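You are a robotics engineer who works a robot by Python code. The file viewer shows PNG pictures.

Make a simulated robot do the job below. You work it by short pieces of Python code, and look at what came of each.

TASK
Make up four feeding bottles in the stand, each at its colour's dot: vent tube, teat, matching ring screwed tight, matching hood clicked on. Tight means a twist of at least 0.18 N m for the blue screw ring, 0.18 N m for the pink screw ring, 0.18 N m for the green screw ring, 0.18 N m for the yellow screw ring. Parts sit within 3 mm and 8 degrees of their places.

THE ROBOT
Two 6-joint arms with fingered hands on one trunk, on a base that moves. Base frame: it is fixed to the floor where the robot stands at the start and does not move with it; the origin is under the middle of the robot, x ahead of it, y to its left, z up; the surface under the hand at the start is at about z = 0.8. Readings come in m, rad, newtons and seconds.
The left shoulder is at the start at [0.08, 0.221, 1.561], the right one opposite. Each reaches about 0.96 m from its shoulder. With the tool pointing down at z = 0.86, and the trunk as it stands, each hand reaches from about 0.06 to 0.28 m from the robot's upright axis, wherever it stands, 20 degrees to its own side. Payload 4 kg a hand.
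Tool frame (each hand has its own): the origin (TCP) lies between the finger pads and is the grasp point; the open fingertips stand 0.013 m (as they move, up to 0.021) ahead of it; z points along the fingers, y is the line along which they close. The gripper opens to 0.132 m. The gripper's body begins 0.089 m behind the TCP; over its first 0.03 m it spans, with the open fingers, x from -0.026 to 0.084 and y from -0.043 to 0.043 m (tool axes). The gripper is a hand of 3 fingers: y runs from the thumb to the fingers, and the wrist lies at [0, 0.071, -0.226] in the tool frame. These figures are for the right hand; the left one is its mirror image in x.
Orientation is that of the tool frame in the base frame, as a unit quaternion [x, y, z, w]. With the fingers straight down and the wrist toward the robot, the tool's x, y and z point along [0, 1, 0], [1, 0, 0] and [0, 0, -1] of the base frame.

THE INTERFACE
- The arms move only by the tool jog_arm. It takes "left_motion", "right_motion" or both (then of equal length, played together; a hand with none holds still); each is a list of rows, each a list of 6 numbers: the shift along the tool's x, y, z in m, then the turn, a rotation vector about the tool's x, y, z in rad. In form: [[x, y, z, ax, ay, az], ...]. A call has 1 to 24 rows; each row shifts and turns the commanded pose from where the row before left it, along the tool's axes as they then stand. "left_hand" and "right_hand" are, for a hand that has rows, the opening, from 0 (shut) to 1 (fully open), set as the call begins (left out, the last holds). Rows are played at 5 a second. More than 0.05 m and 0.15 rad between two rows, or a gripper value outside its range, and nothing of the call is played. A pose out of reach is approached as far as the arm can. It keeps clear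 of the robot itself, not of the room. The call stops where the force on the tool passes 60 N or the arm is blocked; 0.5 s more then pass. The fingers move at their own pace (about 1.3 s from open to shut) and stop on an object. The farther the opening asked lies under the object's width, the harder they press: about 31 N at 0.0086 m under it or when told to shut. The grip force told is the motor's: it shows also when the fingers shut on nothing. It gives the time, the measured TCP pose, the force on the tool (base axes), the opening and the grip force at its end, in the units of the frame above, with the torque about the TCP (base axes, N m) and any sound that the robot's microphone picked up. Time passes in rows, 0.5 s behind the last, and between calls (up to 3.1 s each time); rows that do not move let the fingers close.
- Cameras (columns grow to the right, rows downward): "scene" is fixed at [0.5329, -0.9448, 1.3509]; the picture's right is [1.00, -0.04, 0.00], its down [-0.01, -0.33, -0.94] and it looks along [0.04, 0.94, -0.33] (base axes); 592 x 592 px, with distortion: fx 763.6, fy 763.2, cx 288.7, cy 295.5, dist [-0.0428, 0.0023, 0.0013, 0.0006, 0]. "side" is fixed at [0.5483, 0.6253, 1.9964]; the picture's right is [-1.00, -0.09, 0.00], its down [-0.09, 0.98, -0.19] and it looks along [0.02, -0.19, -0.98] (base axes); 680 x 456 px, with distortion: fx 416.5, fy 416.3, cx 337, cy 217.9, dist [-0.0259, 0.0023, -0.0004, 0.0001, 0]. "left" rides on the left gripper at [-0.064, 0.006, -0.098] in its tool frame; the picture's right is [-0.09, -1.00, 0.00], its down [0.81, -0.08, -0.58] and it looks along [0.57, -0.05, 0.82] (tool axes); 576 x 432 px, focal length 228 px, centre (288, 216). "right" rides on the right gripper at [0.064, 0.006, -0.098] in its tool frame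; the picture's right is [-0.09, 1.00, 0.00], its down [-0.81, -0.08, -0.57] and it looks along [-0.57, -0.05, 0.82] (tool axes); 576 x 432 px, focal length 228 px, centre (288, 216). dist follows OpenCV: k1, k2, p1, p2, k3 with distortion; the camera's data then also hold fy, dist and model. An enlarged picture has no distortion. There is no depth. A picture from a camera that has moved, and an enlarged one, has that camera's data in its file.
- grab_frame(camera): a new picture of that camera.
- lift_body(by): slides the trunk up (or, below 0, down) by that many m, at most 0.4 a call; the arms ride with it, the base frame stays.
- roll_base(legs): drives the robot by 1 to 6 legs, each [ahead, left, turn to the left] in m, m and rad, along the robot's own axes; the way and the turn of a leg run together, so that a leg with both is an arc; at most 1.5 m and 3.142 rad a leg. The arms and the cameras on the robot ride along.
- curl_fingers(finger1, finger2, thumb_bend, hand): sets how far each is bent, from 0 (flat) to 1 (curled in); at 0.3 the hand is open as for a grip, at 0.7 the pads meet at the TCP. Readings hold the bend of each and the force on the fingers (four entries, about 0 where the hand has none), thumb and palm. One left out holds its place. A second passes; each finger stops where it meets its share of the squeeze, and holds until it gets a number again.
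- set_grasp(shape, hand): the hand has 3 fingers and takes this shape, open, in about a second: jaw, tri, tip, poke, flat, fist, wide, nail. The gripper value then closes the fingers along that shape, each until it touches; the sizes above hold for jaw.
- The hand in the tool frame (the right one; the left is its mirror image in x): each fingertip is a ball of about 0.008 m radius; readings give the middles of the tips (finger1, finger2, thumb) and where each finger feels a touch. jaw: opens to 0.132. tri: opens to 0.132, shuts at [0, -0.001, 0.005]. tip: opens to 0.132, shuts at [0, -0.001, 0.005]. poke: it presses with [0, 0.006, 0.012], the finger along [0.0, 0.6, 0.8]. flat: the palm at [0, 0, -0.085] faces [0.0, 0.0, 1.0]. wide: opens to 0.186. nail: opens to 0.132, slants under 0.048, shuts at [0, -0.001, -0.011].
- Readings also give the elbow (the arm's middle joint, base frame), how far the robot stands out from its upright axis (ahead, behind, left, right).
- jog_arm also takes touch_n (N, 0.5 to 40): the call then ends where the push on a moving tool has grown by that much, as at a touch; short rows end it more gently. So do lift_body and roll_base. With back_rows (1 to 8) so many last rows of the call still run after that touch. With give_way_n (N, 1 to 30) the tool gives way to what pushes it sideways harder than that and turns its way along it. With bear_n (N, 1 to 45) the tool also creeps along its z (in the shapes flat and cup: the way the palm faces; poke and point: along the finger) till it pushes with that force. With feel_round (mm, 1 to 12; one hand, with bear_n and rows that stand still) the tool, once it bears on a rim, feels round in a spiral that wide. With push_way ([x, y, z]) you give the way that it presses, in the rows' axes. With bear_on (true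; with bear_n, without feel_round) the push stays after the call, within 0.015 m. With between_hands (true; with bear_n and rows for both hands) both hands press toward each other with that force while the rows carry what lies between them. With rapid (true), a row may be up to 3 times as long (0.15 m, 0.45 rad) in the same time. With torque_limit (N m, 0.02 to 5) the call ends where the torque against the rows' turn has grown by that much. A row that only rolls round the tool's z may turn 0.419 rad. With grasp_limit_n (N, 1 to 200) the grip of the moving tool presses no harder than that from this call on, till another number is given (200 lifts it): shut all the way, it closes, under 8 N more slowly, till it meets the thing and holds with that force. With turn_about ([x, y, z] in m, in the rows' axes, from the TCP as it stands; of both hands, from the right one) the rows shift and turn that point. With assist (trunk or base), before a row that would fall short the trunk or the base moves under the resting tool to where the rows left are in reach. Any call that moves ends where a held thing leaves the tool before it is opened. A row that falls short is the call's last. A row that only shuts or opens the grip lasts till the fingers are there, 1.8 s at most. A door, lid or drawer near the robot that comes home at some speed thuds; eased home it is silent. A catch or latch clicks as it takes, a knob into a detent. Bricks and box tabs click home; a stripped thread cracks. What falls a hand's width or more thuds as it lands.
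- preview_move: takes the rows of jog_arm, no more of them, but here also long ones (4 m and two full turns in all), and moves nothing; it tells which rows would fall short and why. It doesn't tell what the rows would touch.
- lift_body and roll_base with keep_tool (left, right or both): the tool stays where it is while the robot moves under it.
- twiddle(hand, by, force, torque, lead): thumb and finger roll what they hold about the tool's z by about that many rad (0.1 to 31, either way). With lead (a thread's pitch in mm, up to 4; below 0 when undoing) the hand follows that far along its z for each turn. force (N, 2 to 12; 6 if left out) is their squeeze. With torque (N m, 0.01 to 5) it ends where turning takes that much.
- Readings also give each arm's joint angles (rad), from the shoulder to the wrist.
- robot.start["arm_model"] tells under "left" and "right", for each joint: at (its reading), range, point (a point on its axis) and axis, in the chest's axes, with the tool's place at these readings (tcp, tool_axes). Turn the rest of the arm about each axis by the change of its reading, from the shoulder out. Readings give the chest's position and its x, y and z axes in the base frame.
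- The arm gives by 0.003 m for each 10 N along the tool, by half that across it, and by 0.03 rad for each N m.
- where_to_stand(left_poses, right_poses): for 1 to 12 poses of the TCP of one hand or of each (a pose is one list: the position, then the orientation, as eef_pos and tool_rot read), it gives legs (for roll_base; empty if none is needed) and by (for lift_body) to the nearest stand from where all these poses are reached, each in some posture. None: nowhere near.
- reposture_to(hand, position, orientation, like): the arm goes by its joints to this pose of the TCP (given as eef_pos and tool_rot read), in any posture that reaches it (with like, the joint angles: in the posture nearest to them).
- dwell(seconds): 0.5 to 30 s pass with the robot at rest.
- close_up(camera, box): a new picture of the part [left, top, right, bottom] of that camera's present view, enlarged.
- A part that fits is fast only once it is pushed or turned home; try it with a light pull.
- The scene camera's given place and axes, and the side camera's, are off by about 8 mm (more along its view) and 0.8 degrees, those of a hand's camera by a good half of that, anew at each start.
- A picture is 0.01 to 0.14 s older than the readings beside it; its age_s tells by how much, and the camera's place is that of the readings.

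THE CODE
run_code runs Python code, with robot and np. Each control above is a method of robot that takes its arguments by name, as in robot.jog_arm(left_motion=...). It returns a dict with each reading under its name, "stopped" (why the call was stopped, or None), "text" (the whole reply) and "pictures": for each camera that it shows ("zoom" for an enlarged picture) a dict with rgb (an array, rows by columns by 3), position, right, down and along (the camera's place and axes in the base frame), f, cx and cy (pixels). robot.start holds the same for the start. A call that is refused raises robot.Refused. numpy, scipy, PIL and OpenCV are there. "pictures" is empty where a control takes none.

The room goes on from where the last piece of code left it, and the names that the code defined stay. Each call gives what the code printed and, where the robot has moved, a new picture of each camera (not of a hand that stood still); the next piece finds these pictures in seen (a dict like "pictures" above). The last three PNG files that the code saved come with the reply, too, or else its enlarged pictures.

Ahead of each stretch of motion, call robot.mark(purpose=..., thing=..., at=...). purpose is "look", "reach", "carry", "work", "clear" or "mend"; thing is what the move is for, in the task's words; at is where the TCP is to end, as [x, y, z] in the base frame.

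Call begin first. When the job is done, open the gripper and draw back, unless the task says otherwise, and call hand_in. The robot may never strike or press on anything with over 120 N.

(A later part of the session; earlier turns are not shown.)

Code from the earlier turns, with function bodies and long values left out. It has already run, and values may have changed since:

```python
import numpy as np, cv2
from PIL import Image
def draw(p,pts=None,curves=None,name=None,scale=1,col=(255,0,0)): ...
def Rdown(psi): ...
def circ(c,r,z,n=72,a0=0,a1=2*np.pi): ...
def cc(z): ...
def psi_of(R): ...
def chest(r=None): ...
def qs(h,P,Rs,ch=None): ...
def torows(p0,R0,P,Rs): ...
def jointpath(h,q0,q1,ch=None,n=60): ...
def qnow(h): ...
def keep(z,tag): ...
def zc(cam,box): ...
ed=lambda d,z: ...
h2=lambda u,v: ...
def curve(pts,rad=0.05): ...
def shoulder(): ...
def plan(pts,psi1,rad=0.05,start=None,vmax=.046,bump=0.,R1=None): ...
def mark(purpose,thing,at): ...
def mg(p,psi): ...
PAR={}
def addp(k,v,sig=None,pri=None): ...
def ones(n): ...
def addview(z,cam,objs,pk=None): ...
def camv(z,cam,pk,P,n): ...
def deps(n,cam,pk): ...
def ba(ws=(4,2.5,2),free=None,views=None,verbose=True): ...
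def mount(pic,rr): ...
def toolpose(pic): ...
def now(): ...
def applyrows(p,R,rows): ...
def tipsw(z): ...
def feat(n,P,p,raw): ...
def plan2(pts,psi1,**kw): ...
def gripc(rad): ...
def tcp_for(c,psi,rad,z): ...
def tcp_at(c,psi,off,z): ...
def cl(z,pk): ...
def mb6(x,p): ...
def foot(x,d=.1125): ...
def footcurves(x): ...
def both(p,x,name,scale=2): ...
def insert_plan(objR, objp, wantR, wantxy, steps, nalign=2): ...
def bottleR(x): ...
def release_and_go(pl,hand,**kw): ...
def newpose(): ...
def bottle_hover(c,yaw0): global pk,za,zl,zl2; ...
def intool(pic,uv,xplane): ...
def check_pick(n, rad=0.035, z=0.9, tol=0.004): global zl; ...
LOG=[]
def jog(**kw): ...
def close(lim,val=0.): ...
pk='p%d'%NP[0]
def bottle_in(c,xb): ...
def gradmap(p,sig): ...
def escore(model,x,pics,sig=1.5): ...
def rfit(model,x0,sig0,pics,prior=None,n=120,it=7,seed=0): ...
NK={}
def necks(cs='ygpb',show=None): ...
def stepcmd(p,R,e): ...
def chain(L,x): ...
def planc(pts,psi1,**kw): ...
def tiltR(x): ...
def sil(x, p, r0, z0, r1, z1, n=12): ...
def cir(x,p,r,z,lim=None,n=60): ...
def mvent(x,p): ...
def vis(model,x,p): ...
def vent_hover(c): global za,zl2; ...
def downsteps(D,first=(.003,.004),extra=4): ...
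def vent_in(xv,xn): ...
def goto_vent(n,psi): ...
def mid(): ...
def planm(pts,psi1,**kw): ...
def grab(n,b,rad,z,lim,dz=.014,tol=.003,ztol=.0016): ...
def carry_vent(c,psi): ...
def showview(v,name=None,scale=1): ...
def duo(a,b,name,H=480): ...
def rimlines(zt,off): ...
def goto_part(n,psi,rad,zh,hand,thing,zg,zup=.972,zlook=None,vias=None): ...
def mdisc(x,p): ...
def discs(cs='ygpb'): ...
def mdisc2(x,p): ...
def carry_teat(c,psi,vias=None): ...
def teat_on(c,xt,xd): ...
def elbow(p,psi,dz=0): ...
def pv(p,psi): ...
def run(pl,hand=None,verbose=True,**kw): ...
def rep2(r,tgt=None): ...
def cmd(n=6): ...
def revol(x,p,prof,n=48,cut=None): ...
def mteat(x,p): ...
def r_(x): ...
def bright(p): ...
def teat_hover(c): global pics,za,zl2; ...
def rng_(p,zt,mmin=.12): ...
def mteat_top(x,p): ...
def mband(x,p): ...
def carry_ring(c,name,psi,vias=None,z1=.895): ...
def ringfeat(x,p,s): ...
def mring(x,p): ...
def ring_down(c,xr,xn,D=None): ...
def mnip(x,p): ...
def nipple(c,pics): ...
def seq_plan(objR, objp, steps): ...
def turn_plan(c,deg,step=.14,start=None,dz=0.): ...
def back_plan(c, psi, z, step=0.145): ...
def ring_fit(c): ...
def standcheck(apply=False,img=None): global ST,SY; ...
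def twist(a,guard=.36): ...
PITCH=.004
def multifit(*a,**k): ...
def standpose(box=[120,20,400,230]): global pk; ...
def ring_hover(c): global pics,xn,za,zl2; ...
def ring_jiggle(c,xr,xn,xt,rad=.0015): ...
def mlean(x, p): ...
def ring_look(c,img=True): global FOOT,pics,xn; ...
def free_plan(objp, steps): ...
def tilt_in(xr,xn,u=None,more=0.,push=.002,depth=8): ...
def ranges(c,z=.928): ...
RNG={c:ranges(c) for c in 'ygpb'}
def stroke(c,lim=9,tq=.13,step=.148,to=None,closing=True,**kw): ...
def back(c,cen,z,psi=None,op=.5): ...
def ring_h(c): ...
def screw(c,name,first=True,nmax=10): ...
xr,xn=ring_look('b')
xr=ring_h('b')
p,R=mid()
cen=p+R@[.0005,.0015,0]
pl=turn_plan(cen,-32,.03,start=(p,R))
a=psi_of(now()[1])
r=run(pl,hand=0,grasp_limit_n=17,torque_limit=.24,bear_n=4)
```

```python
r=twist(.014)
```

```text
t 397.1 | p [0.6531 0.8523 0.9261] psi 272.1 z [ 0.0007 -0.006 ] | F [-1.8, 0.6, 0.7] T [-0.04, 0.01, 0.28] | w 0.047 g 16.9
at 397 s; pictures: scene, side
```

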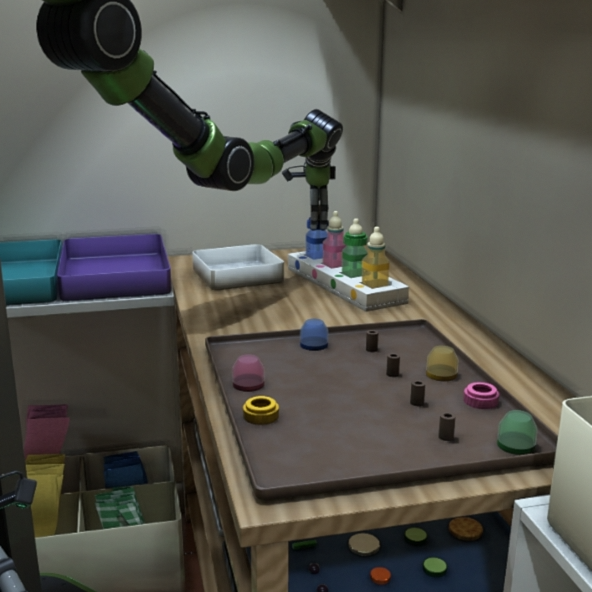

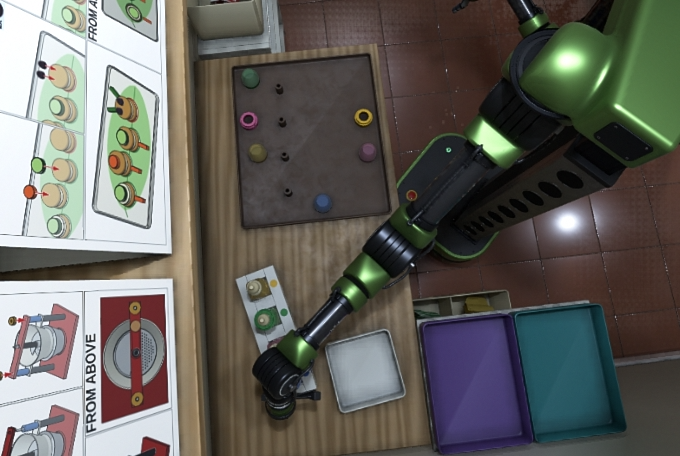

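```python
print(PAR)
print(standcheck())
```

```text
{'scene': array([-0.0039, -0.0002,  0.0038,  0.0047, -0.0061, -0.0057]), 'side': array([-0.0028, -0.0019, -0.0074, -0.0032, -0.0024, -0.0021]), 'left': array([ 0.0062,  0.0007,  0.0009, -0.003 ,  0.0063, -0.0007]), 'right': array([-0.0025, -0.0003,  0.0029,  0.0055, -0.0076, -0.0063]), 'stand': array([0.7116, 0.7388, 2.0275, 0.8409, 0.0839, 0.0261, 0.1749, 0.0549, 0.0404]), 'V1': array([0.7863, 0.0186]), 'V2': array([0.765 , 0.1262]), 'V3': array([0.7437, 0.2338]), 'V4': array([0.7224, 0.3416]), 'T1': array([ 0.7213, -0.026 ]), 'T2': array([0.7914, 0.0797]), 'T3': array([0.6905, 0.4031]), 'T4': array([0.4679, 0.2981]), 'Rp': array([0.8667, 0.1292]), 'Rb': array([0.6883, 0.0932]), 'Ry': array([0.5213, 0.0889]), 'Rg': array([0.6445, 0.2067]), 'Bb': array([ 0.6483, -0.0439, -0.4598]), 'Bp': array([0.5907, 0.0898, 0.0302]), 'Bg': array([0.5973, 0.2816, 0.0134]), 'By': array([ 0.7869,  0.3705, -0.8109]), 'By2': array([ 0.7785,  0.3032, -0.7557]), 'V': array([0.019 , 0.8813, 0.0089, 0.8852]), 'T': array([0.019 , 0.8095, 0.0041, 0.846 ]), 'R': array([0.0231, 0.8294, 0.0153, 0.0266, 0.8226]), 'B': array([0.019 , 0.0164, 0.9184, 0.0251, 0.0142, 0.8874, 0.8725]), 'tip': array([0.008]), 'pr0': array([-0.0003, -0.    ,  0.0001,  0.0017, -0.0023, -0.0019]), 'p1': array([ 0.0003, -0.0001, -0.0002, -0.0009,  0.0004, -0.0004]), 'p2': array([-0.0003,  0.0002,  0.0002, -0.0004,  0.0002, -0.0008]), 'p3': array([-0.0001,  0.0003,  0.0002, -0.0001, -0.0021, -0.0017]), 'By3': array([ 0.7763,  0.284 , -0.7436]), 'p4': array([-0.0001, -0.0003,  0.0003,  0.0016,  0.0003, -0.0009]), 'p5': array([ 0.0009, -0.0002, -0.0008, -0.0021,  0.0001,  0.0016]), 'p6': array([-0.0012,  0.0008,  0.0008,  0.0011,  0.0004,  0.    ]), 'p7': array([ 0.0001, -0.0002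,  0.0008, -0.0011,  0.0003,  0.0011]), 'p8': array([-0.0001, -0.0005, -0.0008,  0.0017,  0.0005,  0.0004]), 'p9': array([0., 0., 0., 0., 0., 0.]), 'p10': array([-0.0004, -0.0001, -0.    , -0.0008, -0.0004,  0.0012]), 'p11': array([0., 0., 0., 0., 0., 0.]), 'p12': array([-0.0001,  0.0003, -0.0002, -0.0012, -0.0002,  0.0006]), 'p13': array([0., 0., 0., 0., 0., 0.]), 'p14': array([-0.0006, -0.0002, -0.0004,  0.001 , -0.0013, -0.0011]), 'p15': array([0., 0., 0., 0., 0., 0.]), 'p16': array([ 0.    ,  0.    , -0.0001, -0.    ,  0.0001,  0.0003]), 'p17': array([0., 0., 0., 0., 0., 0.]), 'p18': array([-0.0002, -0.0002, -0.0006,  0.0013, -0.0002, -0.0004]), 'p19': array([0., 0., 0., 0., 0., 0.]), 'p20': array([ 0.0007,  0.0004, -0.0006, -0.0003,  0.0019,  0.0006]), 'p21': array([0., 0., 0., 0., 0., 0.]), 'p22': array([-0.0007, -0.0004,  0.0008,  0.001 , -0.0003, -0.0003]), 'p23': array([0., 0., 0., 0., 0., 0.]), 'p24': array([0., 0., 0., 0., 0., 0.]), 'p25': array([-0.0008,  0.0002,  0.0006, -0.0001,  0.0001, -0.0011]), 'p26': array([0., 0., 0., 0., 0., 0.]), 'p27': array([-0.0006,  0.0005,  0.0002, -0.0012, -0.0009, -0.001 ]), 'p28': array([0., 0., 0., 0., 0., 0.]), 'p29': array([ 0.    , -0.0002,  0.0005,  0.0001, -0.0004,  0.0001]), 'p30': array([0., 0., 0., 0., 0., 0.]), 'p31': array([-0.0004,  0.    ,  0.0002, -0.0004, -0.0013, -0.0003]), 'p32': array([-0.0005,  0.0002, -0.    , -0.0008, -0.0012, -0.0012]), 'p33': array([-0.0005,  0.0004, -0.    , -0.0009, -0.0022, -0.0007]), 'p34': array([-0.0002,  0.0001, -0.0009, -0.0002, -0.0003,  0.0009]), 'p35': array([ 0.0003, -0.0007,  0.0005,  0.0005,  0.001 ,  0.0011]), 'p36': array([-0.0001,  0.0003,  0.0005, -0.0009,  0.0002, -0.0004]), 'p37': array([-0.0006,  0.0001, -0.0004, -0.0002, -0.001 , -0.0018]), 'p38': array([-0.0001,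 -0.0006,  0.0011,  0.0009,  0.001 , -0.0017]), 'p39': array([ 0.0004, -0.0002, -0.0005,  0.0005, -0.0023,  0.0052]), 'p40': array([-0.0005, -0.0001,  0.0003, -0.0003, -0.0028,  0.0015]), 'p41': array([-0.0004, -0.0002,  0.0004, -0.0001, -0.0011, -0.0006]), 'p42': array([0., 0., 0., 0., 0., 0.]), 'p43': array([-0.0007,  0.0002, -0.0007,  0.0004, -0.0014, -0.0012]), 'p44': array([ 0.0006, -0.0003,  0.0003,  0.0002,  0.0013,  0.0019]), 'p45': array([ 0.0006, -0.0003,  0.0003,  0.0003,  0.0013,  0.0019]), 'p46': array([-0.0001, -0.0003, -0.0009,  0.0019, -0.0005, -0.001 ]), 'p47': array([-0.0001, -0.0003, -0.0009,  0.0018, -0.0004, -0.001 ]), 'p48': array([-0.0003,  0.0005, -0.0003, -0.0008, -0.0009,  0.0008]), 'p49': array([-0.0002, -0.0002,  0.0002,  0.0002,  0.    , -0.0005]), 'p50': array([ 0.0009, -0.0006, -0.0005,  0.0008,  0.0017, -0.001 ]), 'p51': array([-0.0006, -0.0001, -0.0004, -0.0007, -0.0014, -0.0018]), 'p52': array([-0.0006,  0.0002,  0.0011, -0.0002,  0.0004, -0.0007]), 'p53': array([-0.0002,  0.0006,  0.0006, -0.0014,  0.0006, -0.0008]), 'p54': array([-0.001 ,  0.0001,  0.0005,  0.0001, -0.0004, -0.0016]), 'p55': array([-0.0004, -0.    , -0.0001, -0.0003, -0.0005, -0.0018]), 'p56': array([-0.0001,  0.0003,  0.0007, -0.0016,  0.0002, -0.001 ]), 'p57': array([-0.0006,  0.0002,  0.0012, -0.0004, -0.0006, -0.0003]), 'p58': array([-0.0009,  0.0001,  0.0005, -0.0003, -0.0016,  0.0003]), 'p59': array([-0.0009,  0.0001,  0.0004, -0.0005, -0.0017,  0.0001])}
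stand moved mm [-0.2  0.1] deg 0.02 (439, 0.28)
[0.7115 0.7389 2.0278]
at 397 s; pictures: 1005_zoom.png, 1006_zoom.png, 1007_zoom.png
```

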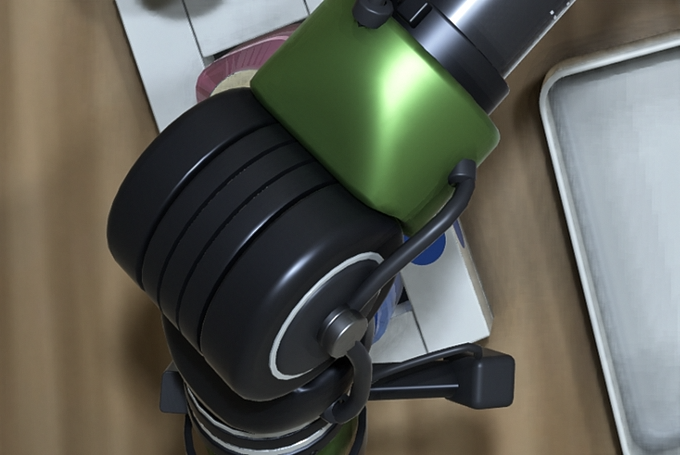

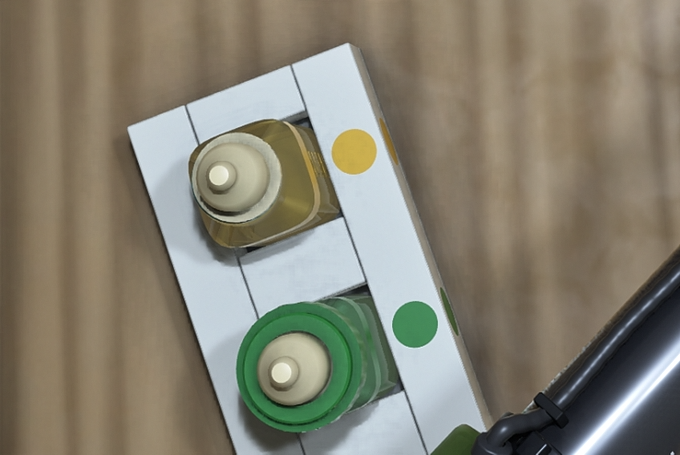

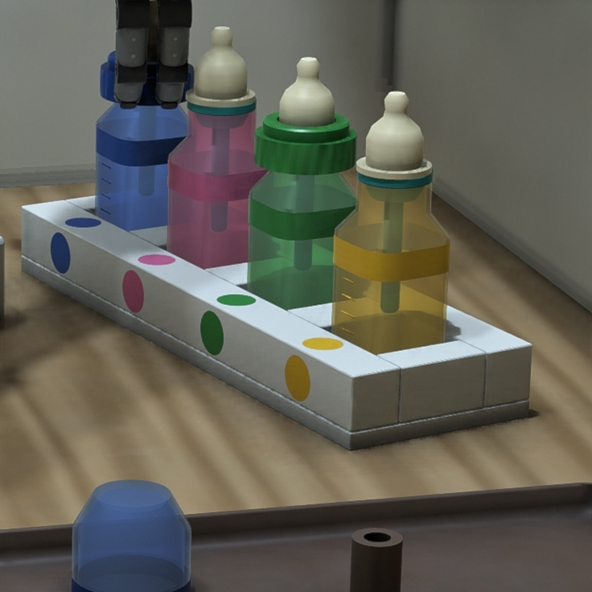

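```python
zs=cc(zc('side',[195,50,345,170]))
for psi in range(180,275,10): print(psi,mg(tcp_for(PAR['Rp'],psi,.027,.8225),psi),mg(tcp_for(PAR['Rp'],psi,.027,.895),psi))
def fingers(c,psi,op,z=.8175):
    R=Rdown(np.radians(psi));t=tcp_for(c,psi,.027,z);h=.008+.066*op
    return [circ((t+R@[x,y,0])[:2],r,z,24) for x,y,r in [(.012,h,.008),(-.012,h,.008),(0,-h,.008)]]
cur=fingers(PAR['Rp'],235,.52)
Image.fromarray(draw(zs,curves=cur,scale=2)).save('view.png')
```

```text
180 (0.19, 5) (0.15, 5)
190 (0.42, 5) (0.34, 5)
200 (0.62, 5) (0.53, 5)
210 (0.8, 2) (0.65, 4)
220 (0.74, 2) (0.57, 4)
230 (0.66, 4) (0.49, 4)
240 (0.57, 2) (0.4, 4)
250 (0.46, 2) (0.32, 4)
260 (0.32, 2) (0.24, 4)
270 (0.06, 2) (0.17, 4)
at 397 s; pictures: view.png
```

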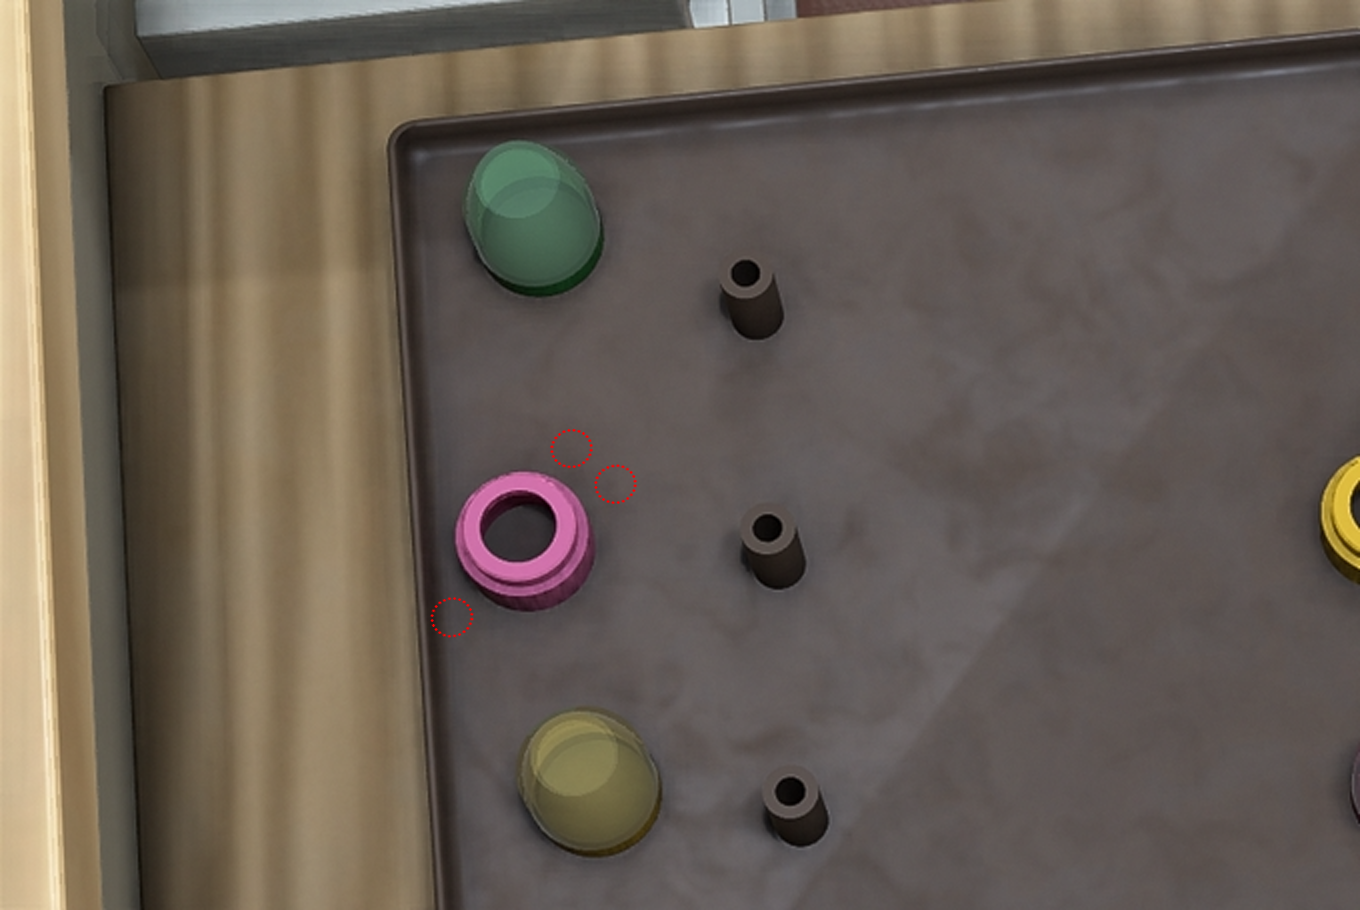

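```python
LOG.clear()
b=goto_part('Rp',246,.027,.858,.52,'pink screw ring',.8218,zup=1.0,vias=[[.745,.50,.995]])
print(b)
```

```text
21 0.18955468855388258
t 403.4 | p [0.8619 0.128  0.8534] psi 245.6 z [0.0056 0.0065] | F [-0.2, 0.0, -0.5] T [0.0, 0.02, 0.01] | w 0.0675 g 0.0 | err [-5.2 -2.2 -4.6]
fits: le/Rp:95,0.5
Rp seen off by [ 0.1 -0.9]
[0.8668 0.1283]
at 403 s; pictures: scene, left, side, 1017_zoom.png
```

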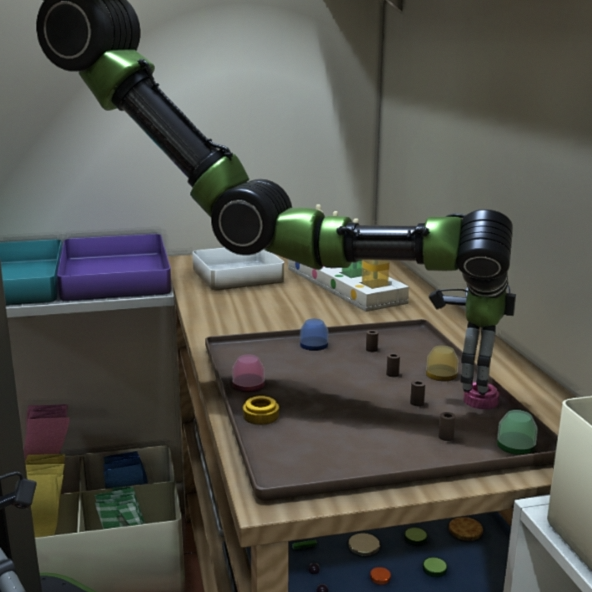

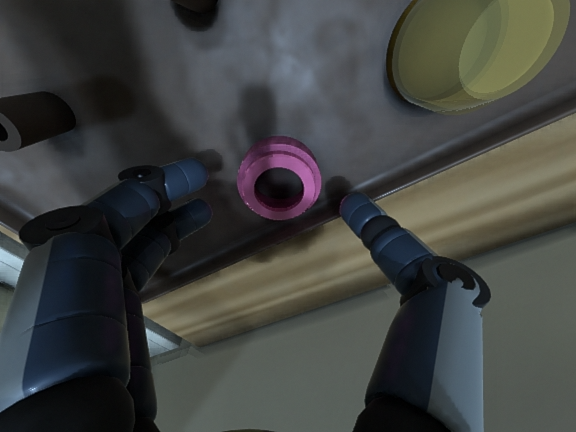

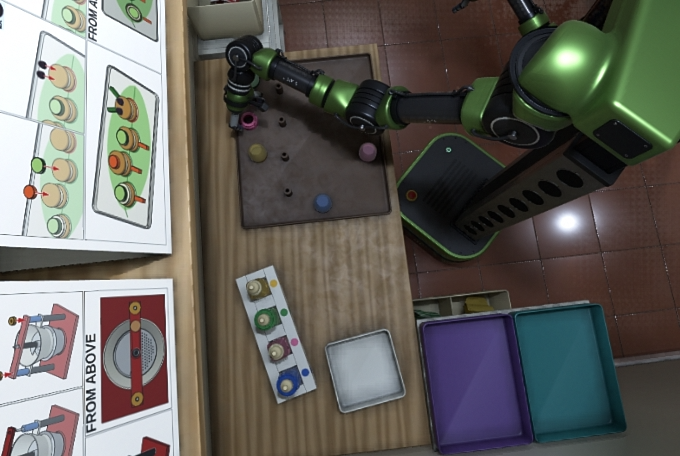

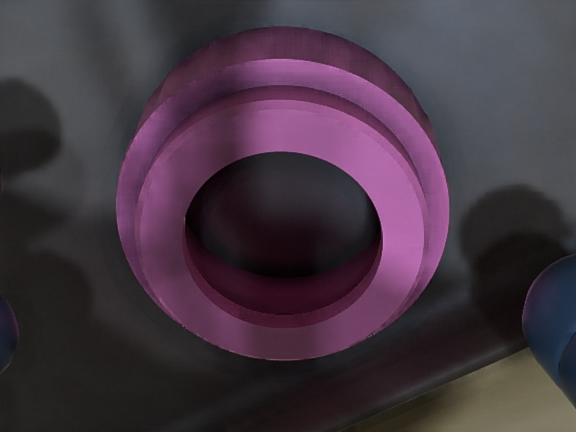

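```python
ZHy_left=cl(zc('left',[370,0,576,155]),pk)
LOG.clear()
r=grab('Rp',b,.027,.8225,11,dz=.018,ztol=.002,tol=.0035)
```

```text
t 404.8 | p [0.8657 0.1303 0.823 ] psi 245.5 z [-0.0034 -0.0017] | F [-0.7, 0.2, 0.5] T [0.03, 0.0, -0.02] | w 0.0675 g 0.1 | err [-1.5  0.6  0.5]
t 406.5 | p [0.8656 0.1305 0.8228] psi 245.5 z [-0.0034 -0.0017] | F [0.2, 0.1, 0.8] T [-0.03, 0.0, -0.01] | w 0.0469 g 10.9 
   tips [[-0.0121, 0.0306, 0.0054], [0.0121, 0.0315, 0.0043], [0.0004, -0.0316, 0.0032]] [4.6, 5.3, 0.1, 0.0, 9.6, 0.0]
at 407 s; pictures: scene, left, side, 1019_zoom.png
```

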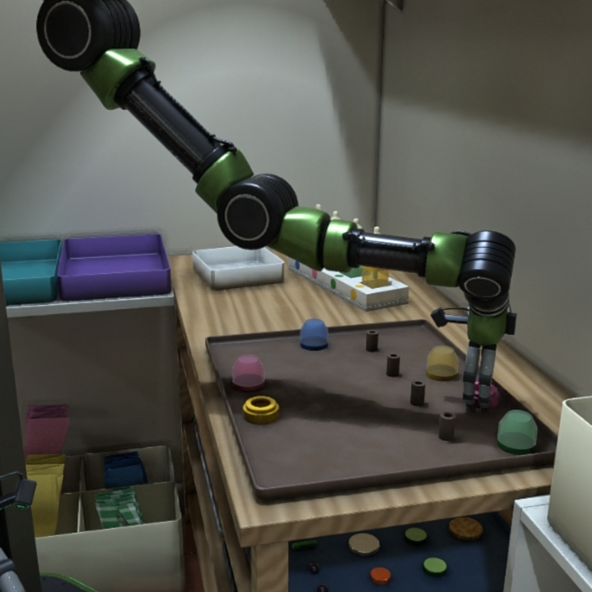

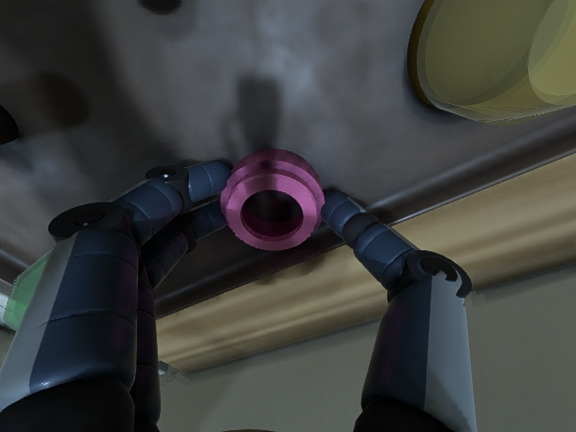

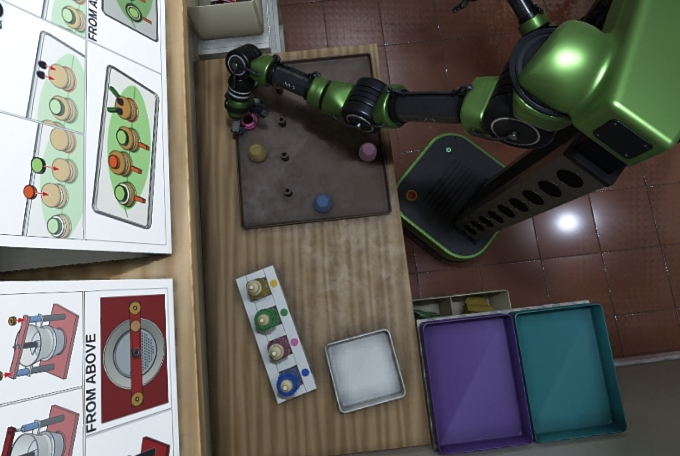

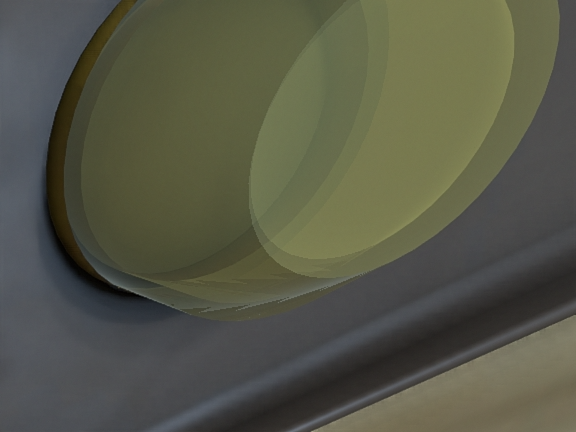

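```python
r=carry_ring('p','pink',308,z1=.905)
xr,xn,xt=ring_hover('p')
```

```text
20 0.020920607092504317
t 411.2 | p [0.6953 0.7785 0.9538] psi 307.8 z [0.0007 0.0029] | F [0.4, 0.2, -0.9] T [0.0, 0.01, -0.01] | w 0.0468 g 11.3 | err [3.3 1.7 0.8]
ring [ 0.6981  0.7796  0.9607 -0.0015  0.0093] (235, 0.3) in tool [ 0.003   0.0009 -0.0069]
neck [0.6929 0.7762 0.923  0.4529] (135, 0.25) vs before [0.  0.6 0.1] ring-neck [ 5.2  3.4 37.7]
teat [0.6926 0.7749 0.9311] (72, 0.52) off neck [-0.3 -1.2]
vent off neck [ 0.1 -0.4]
at 411 s; pictures: scene, left, side, view.png
```

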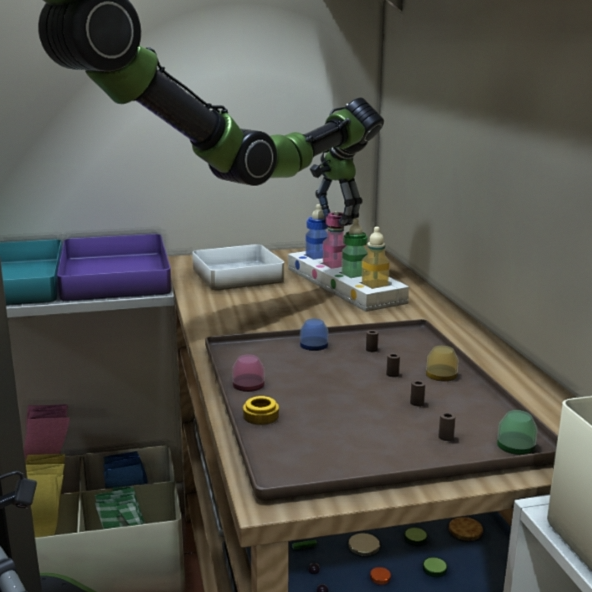

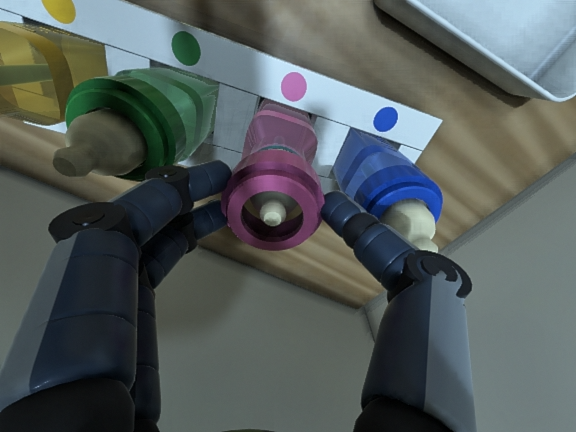

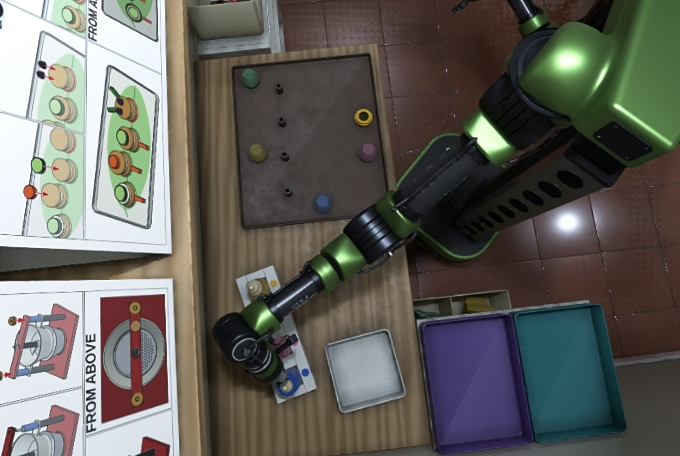

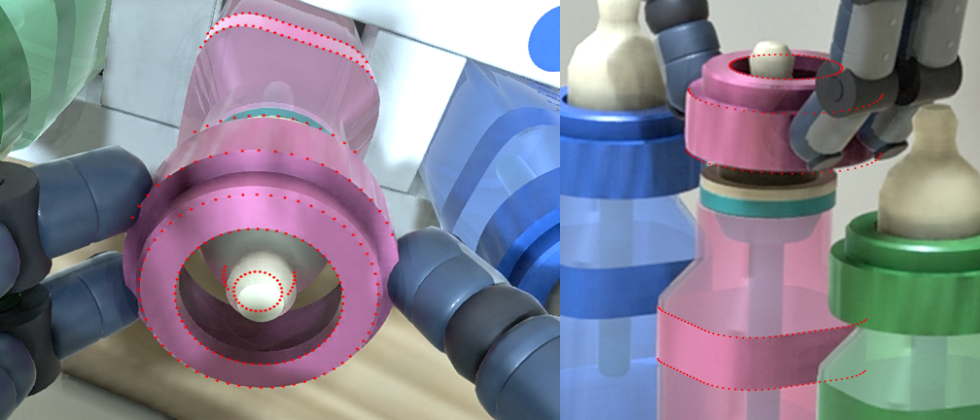

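```python
want=xn[:2]+[-.0001,-.0006]
pl=insert_plan(tiltR(xr),xr[:3],np.eye(3),want,[.0012,.0015,.0015,.001],nalign=3)
r=run(pl,touch_n=3)
xr,xn,xt=ring_hover('p')
```

```text
t 412.4 | p [0.6897 0.7743 0.9478] psi 307.7 z [0.0079 0.0005] | F [-1.1, 0.1, 0.3] T [0.01, -0.01, 0.02] | w 0.0468 g 10.4 | err [-0.3 -0.2 -0.7]
ring [0.6927 0.7759 0.9554 0.0061 0.0054] (226, 0.29) in tool [ 0.0034  0.0006 -0.0076]
neck [0.6928 0.7763 0.9231 0.4586] (138, 0.25) vs before [-0.1  0.6  0.1] ring-neck [-0.1 -0.4 32.3]
teat [0.6941 0.777  0.931 ] (82, 0.5) off neck [1.3 0.8]
vent off neck [ 0.2 -0.5]
at 412 s; pictures: scene, left, side, view.png
```

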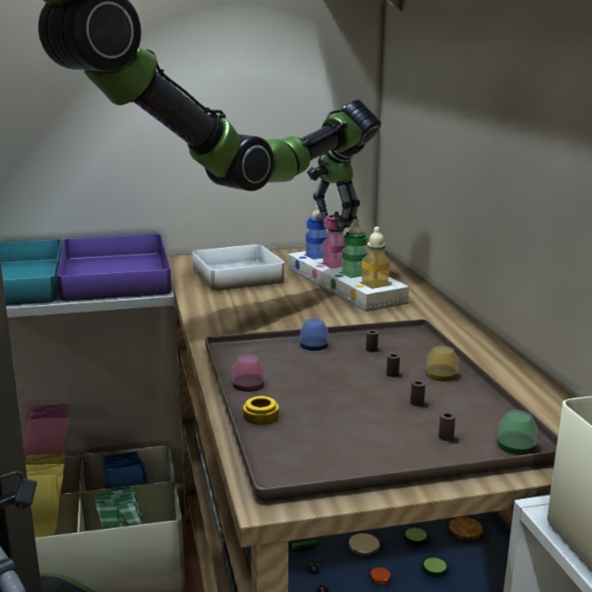

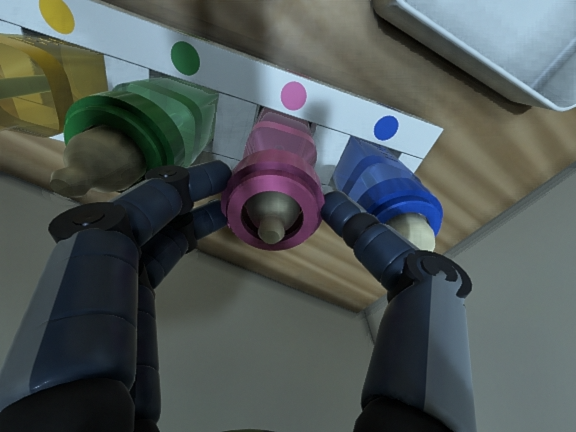

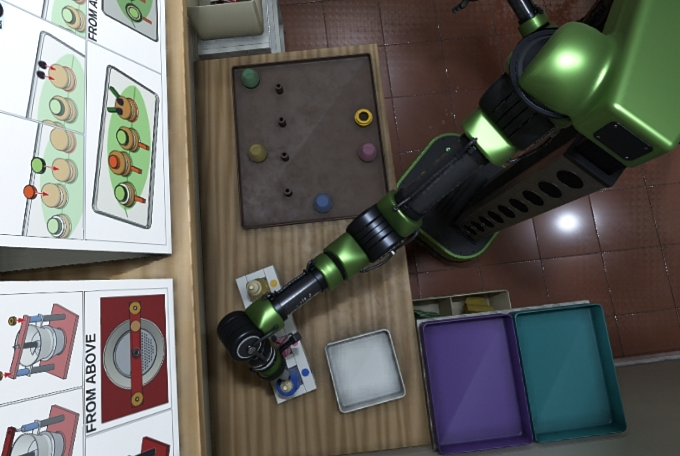

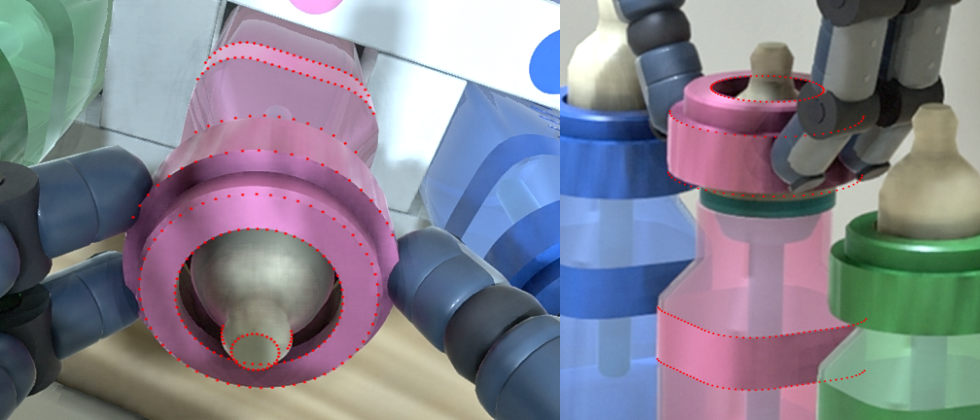

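```python
H=xr[2]-xn[2]
pl=insert_plan(np.eye(3),xr[:3],np.eye(3),xr[:2]+[-.0002,0],[.001,.001,.001,.0013,.0013]+[.0015]*5+[.001]*4,nalign=2)
z0=now()[0][2];r=run(pl,touch_n=3);print('top over neck',(H-(z0-now()[0][2]))*1000,r['left_finger forces'])
xr,xn=ring_look('p')
```

```text
t 414.0 STOP | p [0.6894 0.7742 0.9458] psi 307.7 z [0.0089 0.0003] | F [0.7, -0.3, 1.5] T [-0.03, -0.01, -0.05] | w 0.0468 g 10.8 | err [-0.1 -0.1 15.1]
   > stopped in row 5 (left hand): the force on the tool changed by as much as was asked
top over neck 30.36632789129534 [4.4, 6.4, 0.1, 0.0, 10.2, 0.0]
ring [ 0.6921  0.7756  0.9533  0.0171 -0.0324] (220, 0.29) | neck off rest [ 0.3  0.9 -0.1] yaw 26.0 (136, 0.26) | ring bottom-neck [-0.4 -0.5  7. ] top over neck 30.5
at 414 s; pictures: scene, side, view.png
```

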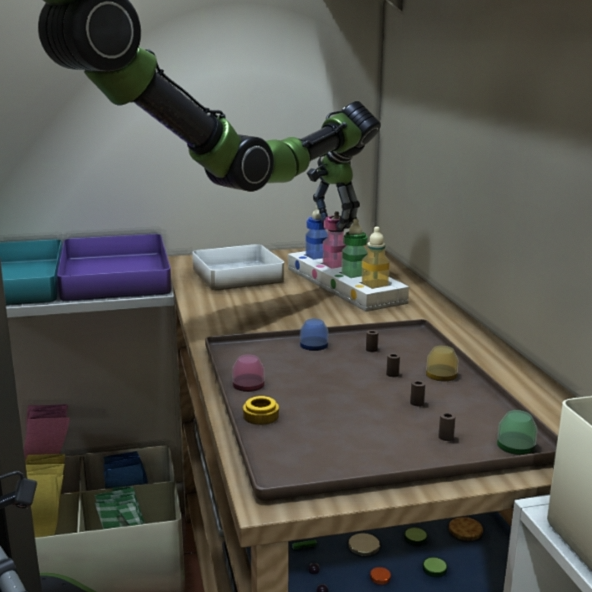

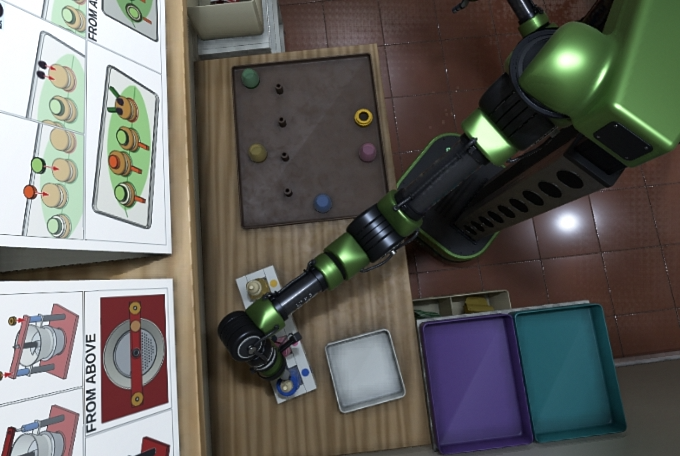

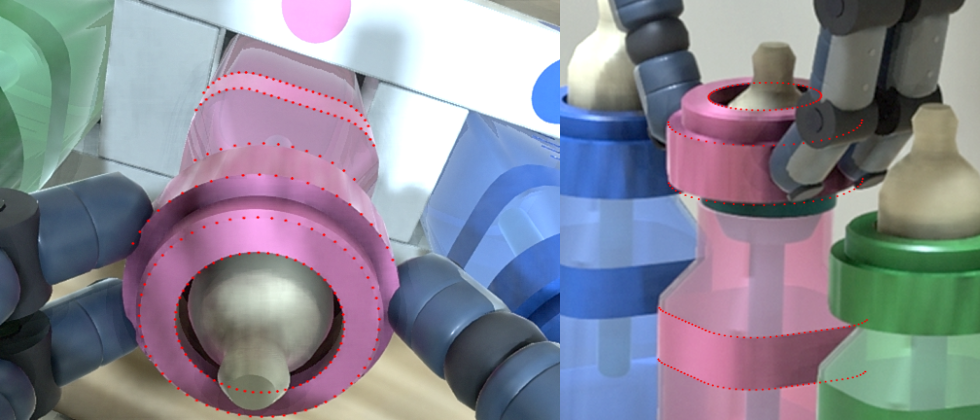

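```python
mark('carry','pink screw ring',[*NK['p'][:2],.933])
r=tilt_in(xr,xn,more=.035,push=.0013,depth=14)
xr,xn=ring_look('p')
```

```text
t 418.5 STOP | p [0.6913 0.7749 0.934 ] psi 307.7 z [-0.0185 -0.0157] | F [0.1, 1.2, 2.2] T [-0.03, -0.07, 0.01] | w 0.0468 g 10.4 | err [ 0.5 -0.3  2. ]
   > stopped in row 18 (left hand): the force on the tool changed by as much as was asked
sunk 0.011868578819679954
ring [ 0.6933  0.7766  0.9413 -0.0047 -0.0058] (218, 0.49) | neck off rest [ 0.   1.2 -0. ] yaw 25.8 (133, 0.24) | ring bottom-neck [ 0.5 -0.3 -5.2] top over neck 18.3
at 419 s; pictures: scene, left, side, view.png
```

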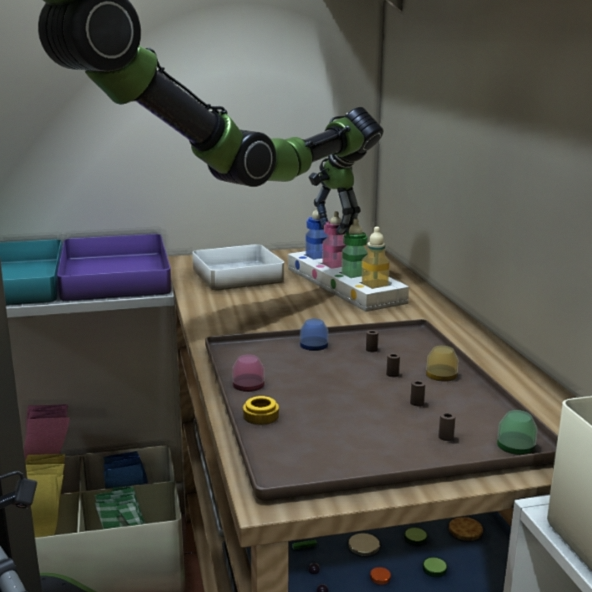

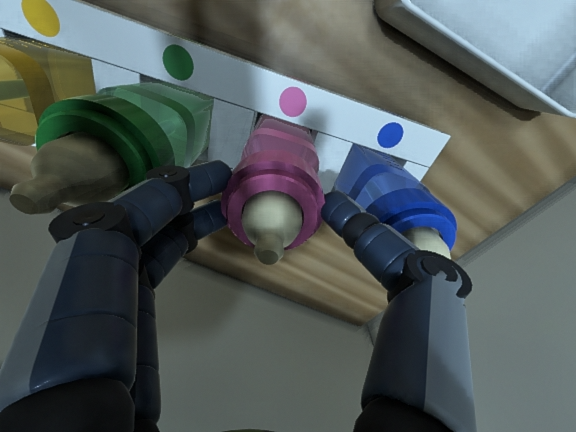

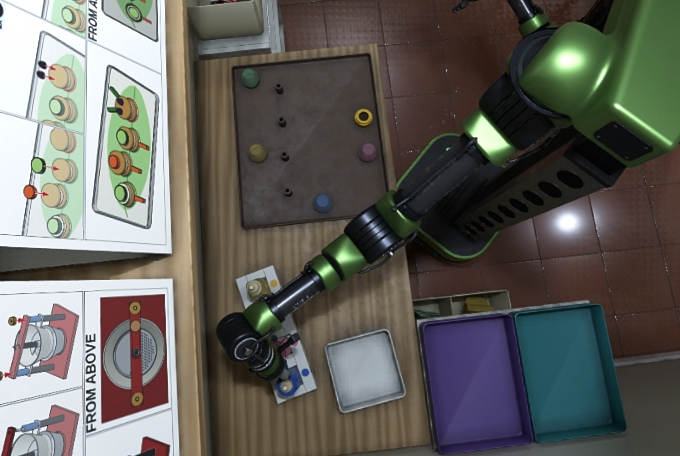

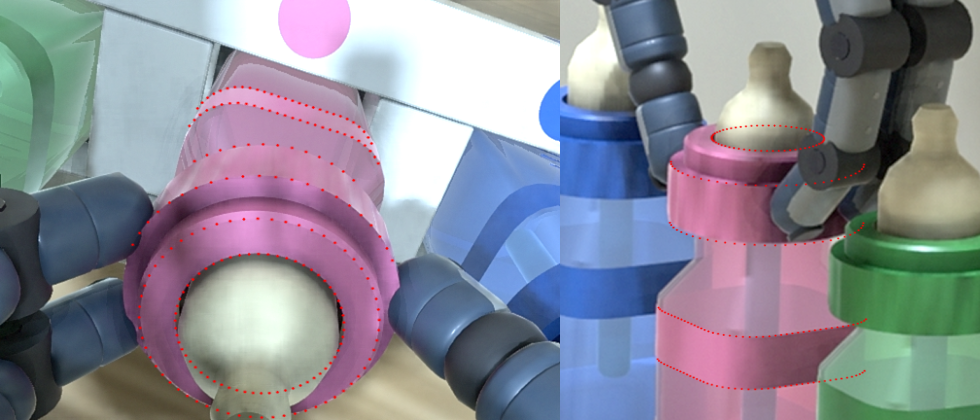

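```python
def screw(c,name,first=True,nmax=10,op=.465):
    mark('work',name+' screw ring',[*NK[c][:2],.926]);tot=0
    if first:
        r,d=stroke(c,lim=11,closing=False,bear_n=4);tot+=d
        if r['stopped']: return r,tot
    for i in range(nmax):
        xr=ring_h(c);h=xr[2]-NK[c][2];assert .009<h<.0195 and np.linalg.norm(xr[3:5])<.09
        rb=back(c,NK[c][:2]*.6+xr[:2]*.4,xr[2]-.0093,op=op);print('   back',rb['stopped'],rb['left_wrist_force'],rb['left_finger forces'])
        assert not rb['stopped']
        r,d=stroke(c,step=.148 if h>.0127 else .1);tot+=d
        if r['stopped']: break
    print('total',tot);return r,tot
r,tot=screw('p','pink',nmax=2)
xr=ring_h('p')
```

```text
t 420.9 turned 66 F [-0.2, 1.8, 3.8] T [-0.01, -0.01, 0.08] g 10.7 []
     ring top over rest neck 18.5 tilt [ 0.016 -0.002] off [ 1.2 -1.2] bottle yaw 24.0
   back None [-0.2, 0.0, 0.4] [0.0, 0.1, 0.0, 0.1, 0.0, 0.0]
t 427.4 turned 99 F [-1.1, 0.3, 0.1] T [-0.04, -0.01, 0.01] g 8.8 []
     ring top over rest neck 16.6 tilt [-0.01  -0.004] off [1.3 1.2] bottle yaw 22.4
   back None [0.4, -0.2, -0.2] [0.1, 0.0, 0.0, 0.0, 0.1, 0.0]
t 434.7 turned 98 F [-0.8, 0.4, 0.8] T [0.01, 0.0, 0.03] g 9.0 []
total 263.3309259831741
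     ring top over rest neck 15.9 tilt [-0.007  0.008] off [ 1.9 -0.6] bottle yaw 23.0
at 435 s; pictures: scene, left, side, 1121_zoom.png, 1123_zoom.png, 1124_zoom.png
```

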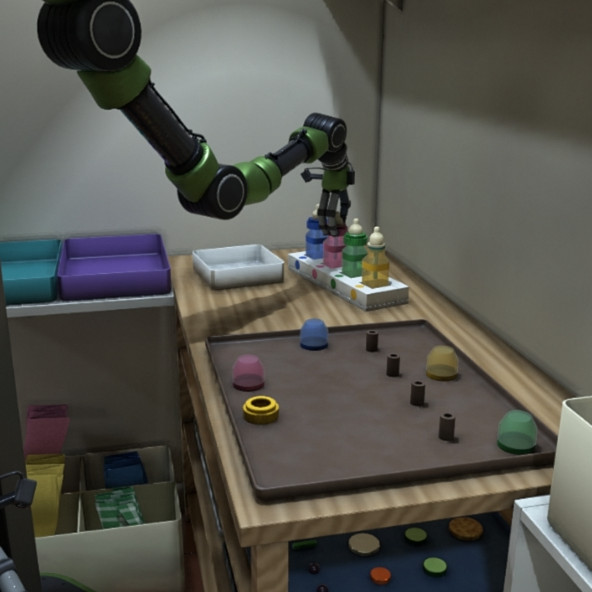

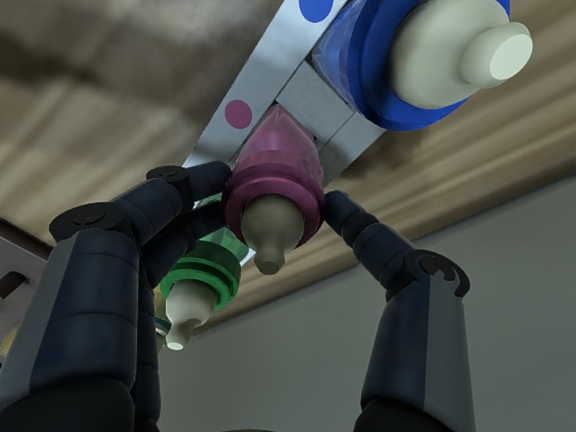

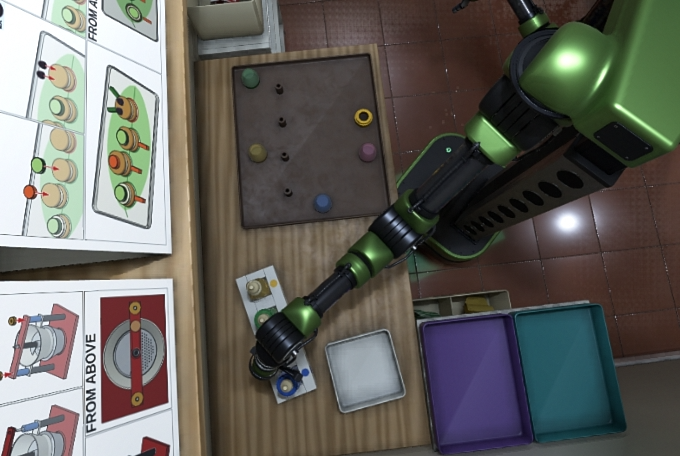

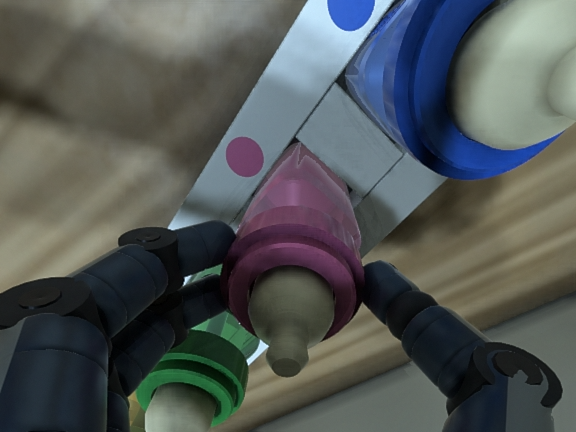

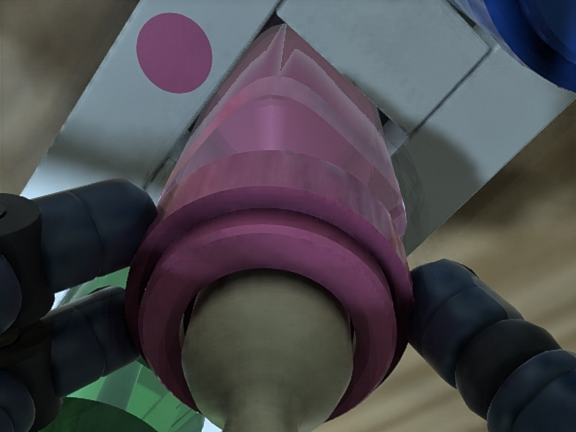

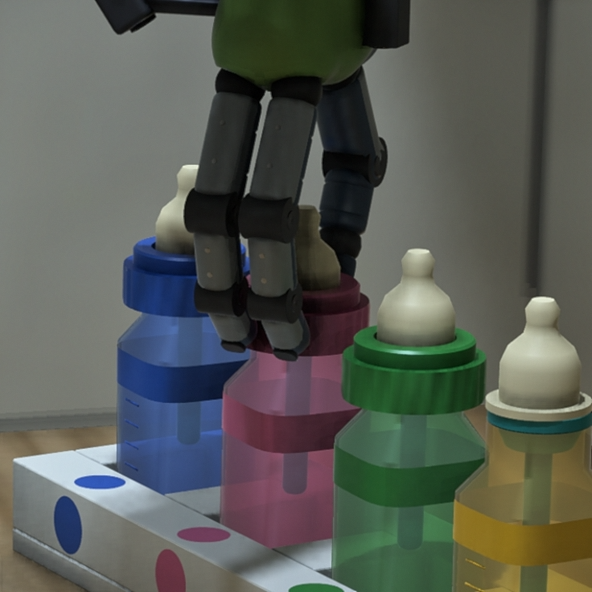

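```python
r,tot=screw('p','pink',first=False,nmax=6)
xr=ring_h('p');print(psi_of(now()[1]),r['stopped'])
```

```text
ring top over rest neck 15.9 tilt [-0.003  0.002] off [ 1.9 -0.6] bottle yaw 23.0
   back None [0.3, -0.3, -0.5] [0.0, 0.2, 0.1, 0.0, 0.1, 0.1]
t 441.3 turned 99 F [-0.3, -0.3, 0.6] T [-0.02, -0.01, 0.04] g 8.9 []
     ring top over rest neck 15.1 tilt [-0.02  -0.007] off [0.4 1.3] bottle yaw 22.5
   back None [0.2, 0.0, 0.4] [0.0, 0.0, 0.0, 0.0, 0.0, 0.0]
t 447.7 turned 99 F [-0.8, -0.3, 0.1] T [0.01, 0.0, 0.02] g 8.9 []
     ring top over rest neck 14.4 tilt [-0.022 -0.009] off [0.1 2.1] bottle yaw 22.8
   back None [-0.1, -0.6, 0.1] [0.0, 0.1, 0.0, 0.1, 0.0, 0.1]
t 454.1 turned 99 F [-0.4, -0.4, -0.1] T [0.01, 0.0, 0.03] g 8.9 []
     ring top over rest neck 12.5 tilt [-0.021 -0.004] off [0.3 1.5] bottle yaw 22.6
   back None [0.8, 0.0, 0.1] [0.1, 0.0, 0.0, 0.1, 0.2, 0.0]
t 459.6 turned 35 F [0.6, -1.4, 0.4] T [0.02, -0.02, 0.04] g 8.9 ['stopped in row 10 (left hand): the torque grew by the amount asked']
total 331.65652298882543
     ring top over rest neck 12.4 tilt [-0.006 -0.02 ] off [0.3 1.4] bottle yaw 22.7
304.49360451353857 stopped in row 10 (left hand): the torque grew by the amount asked; the commanded pose is now the measured one
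at 460 s; pictures: scene, left, side, 1190_zoom.png, 1192_zoom.png, 1193_zoom.png
```

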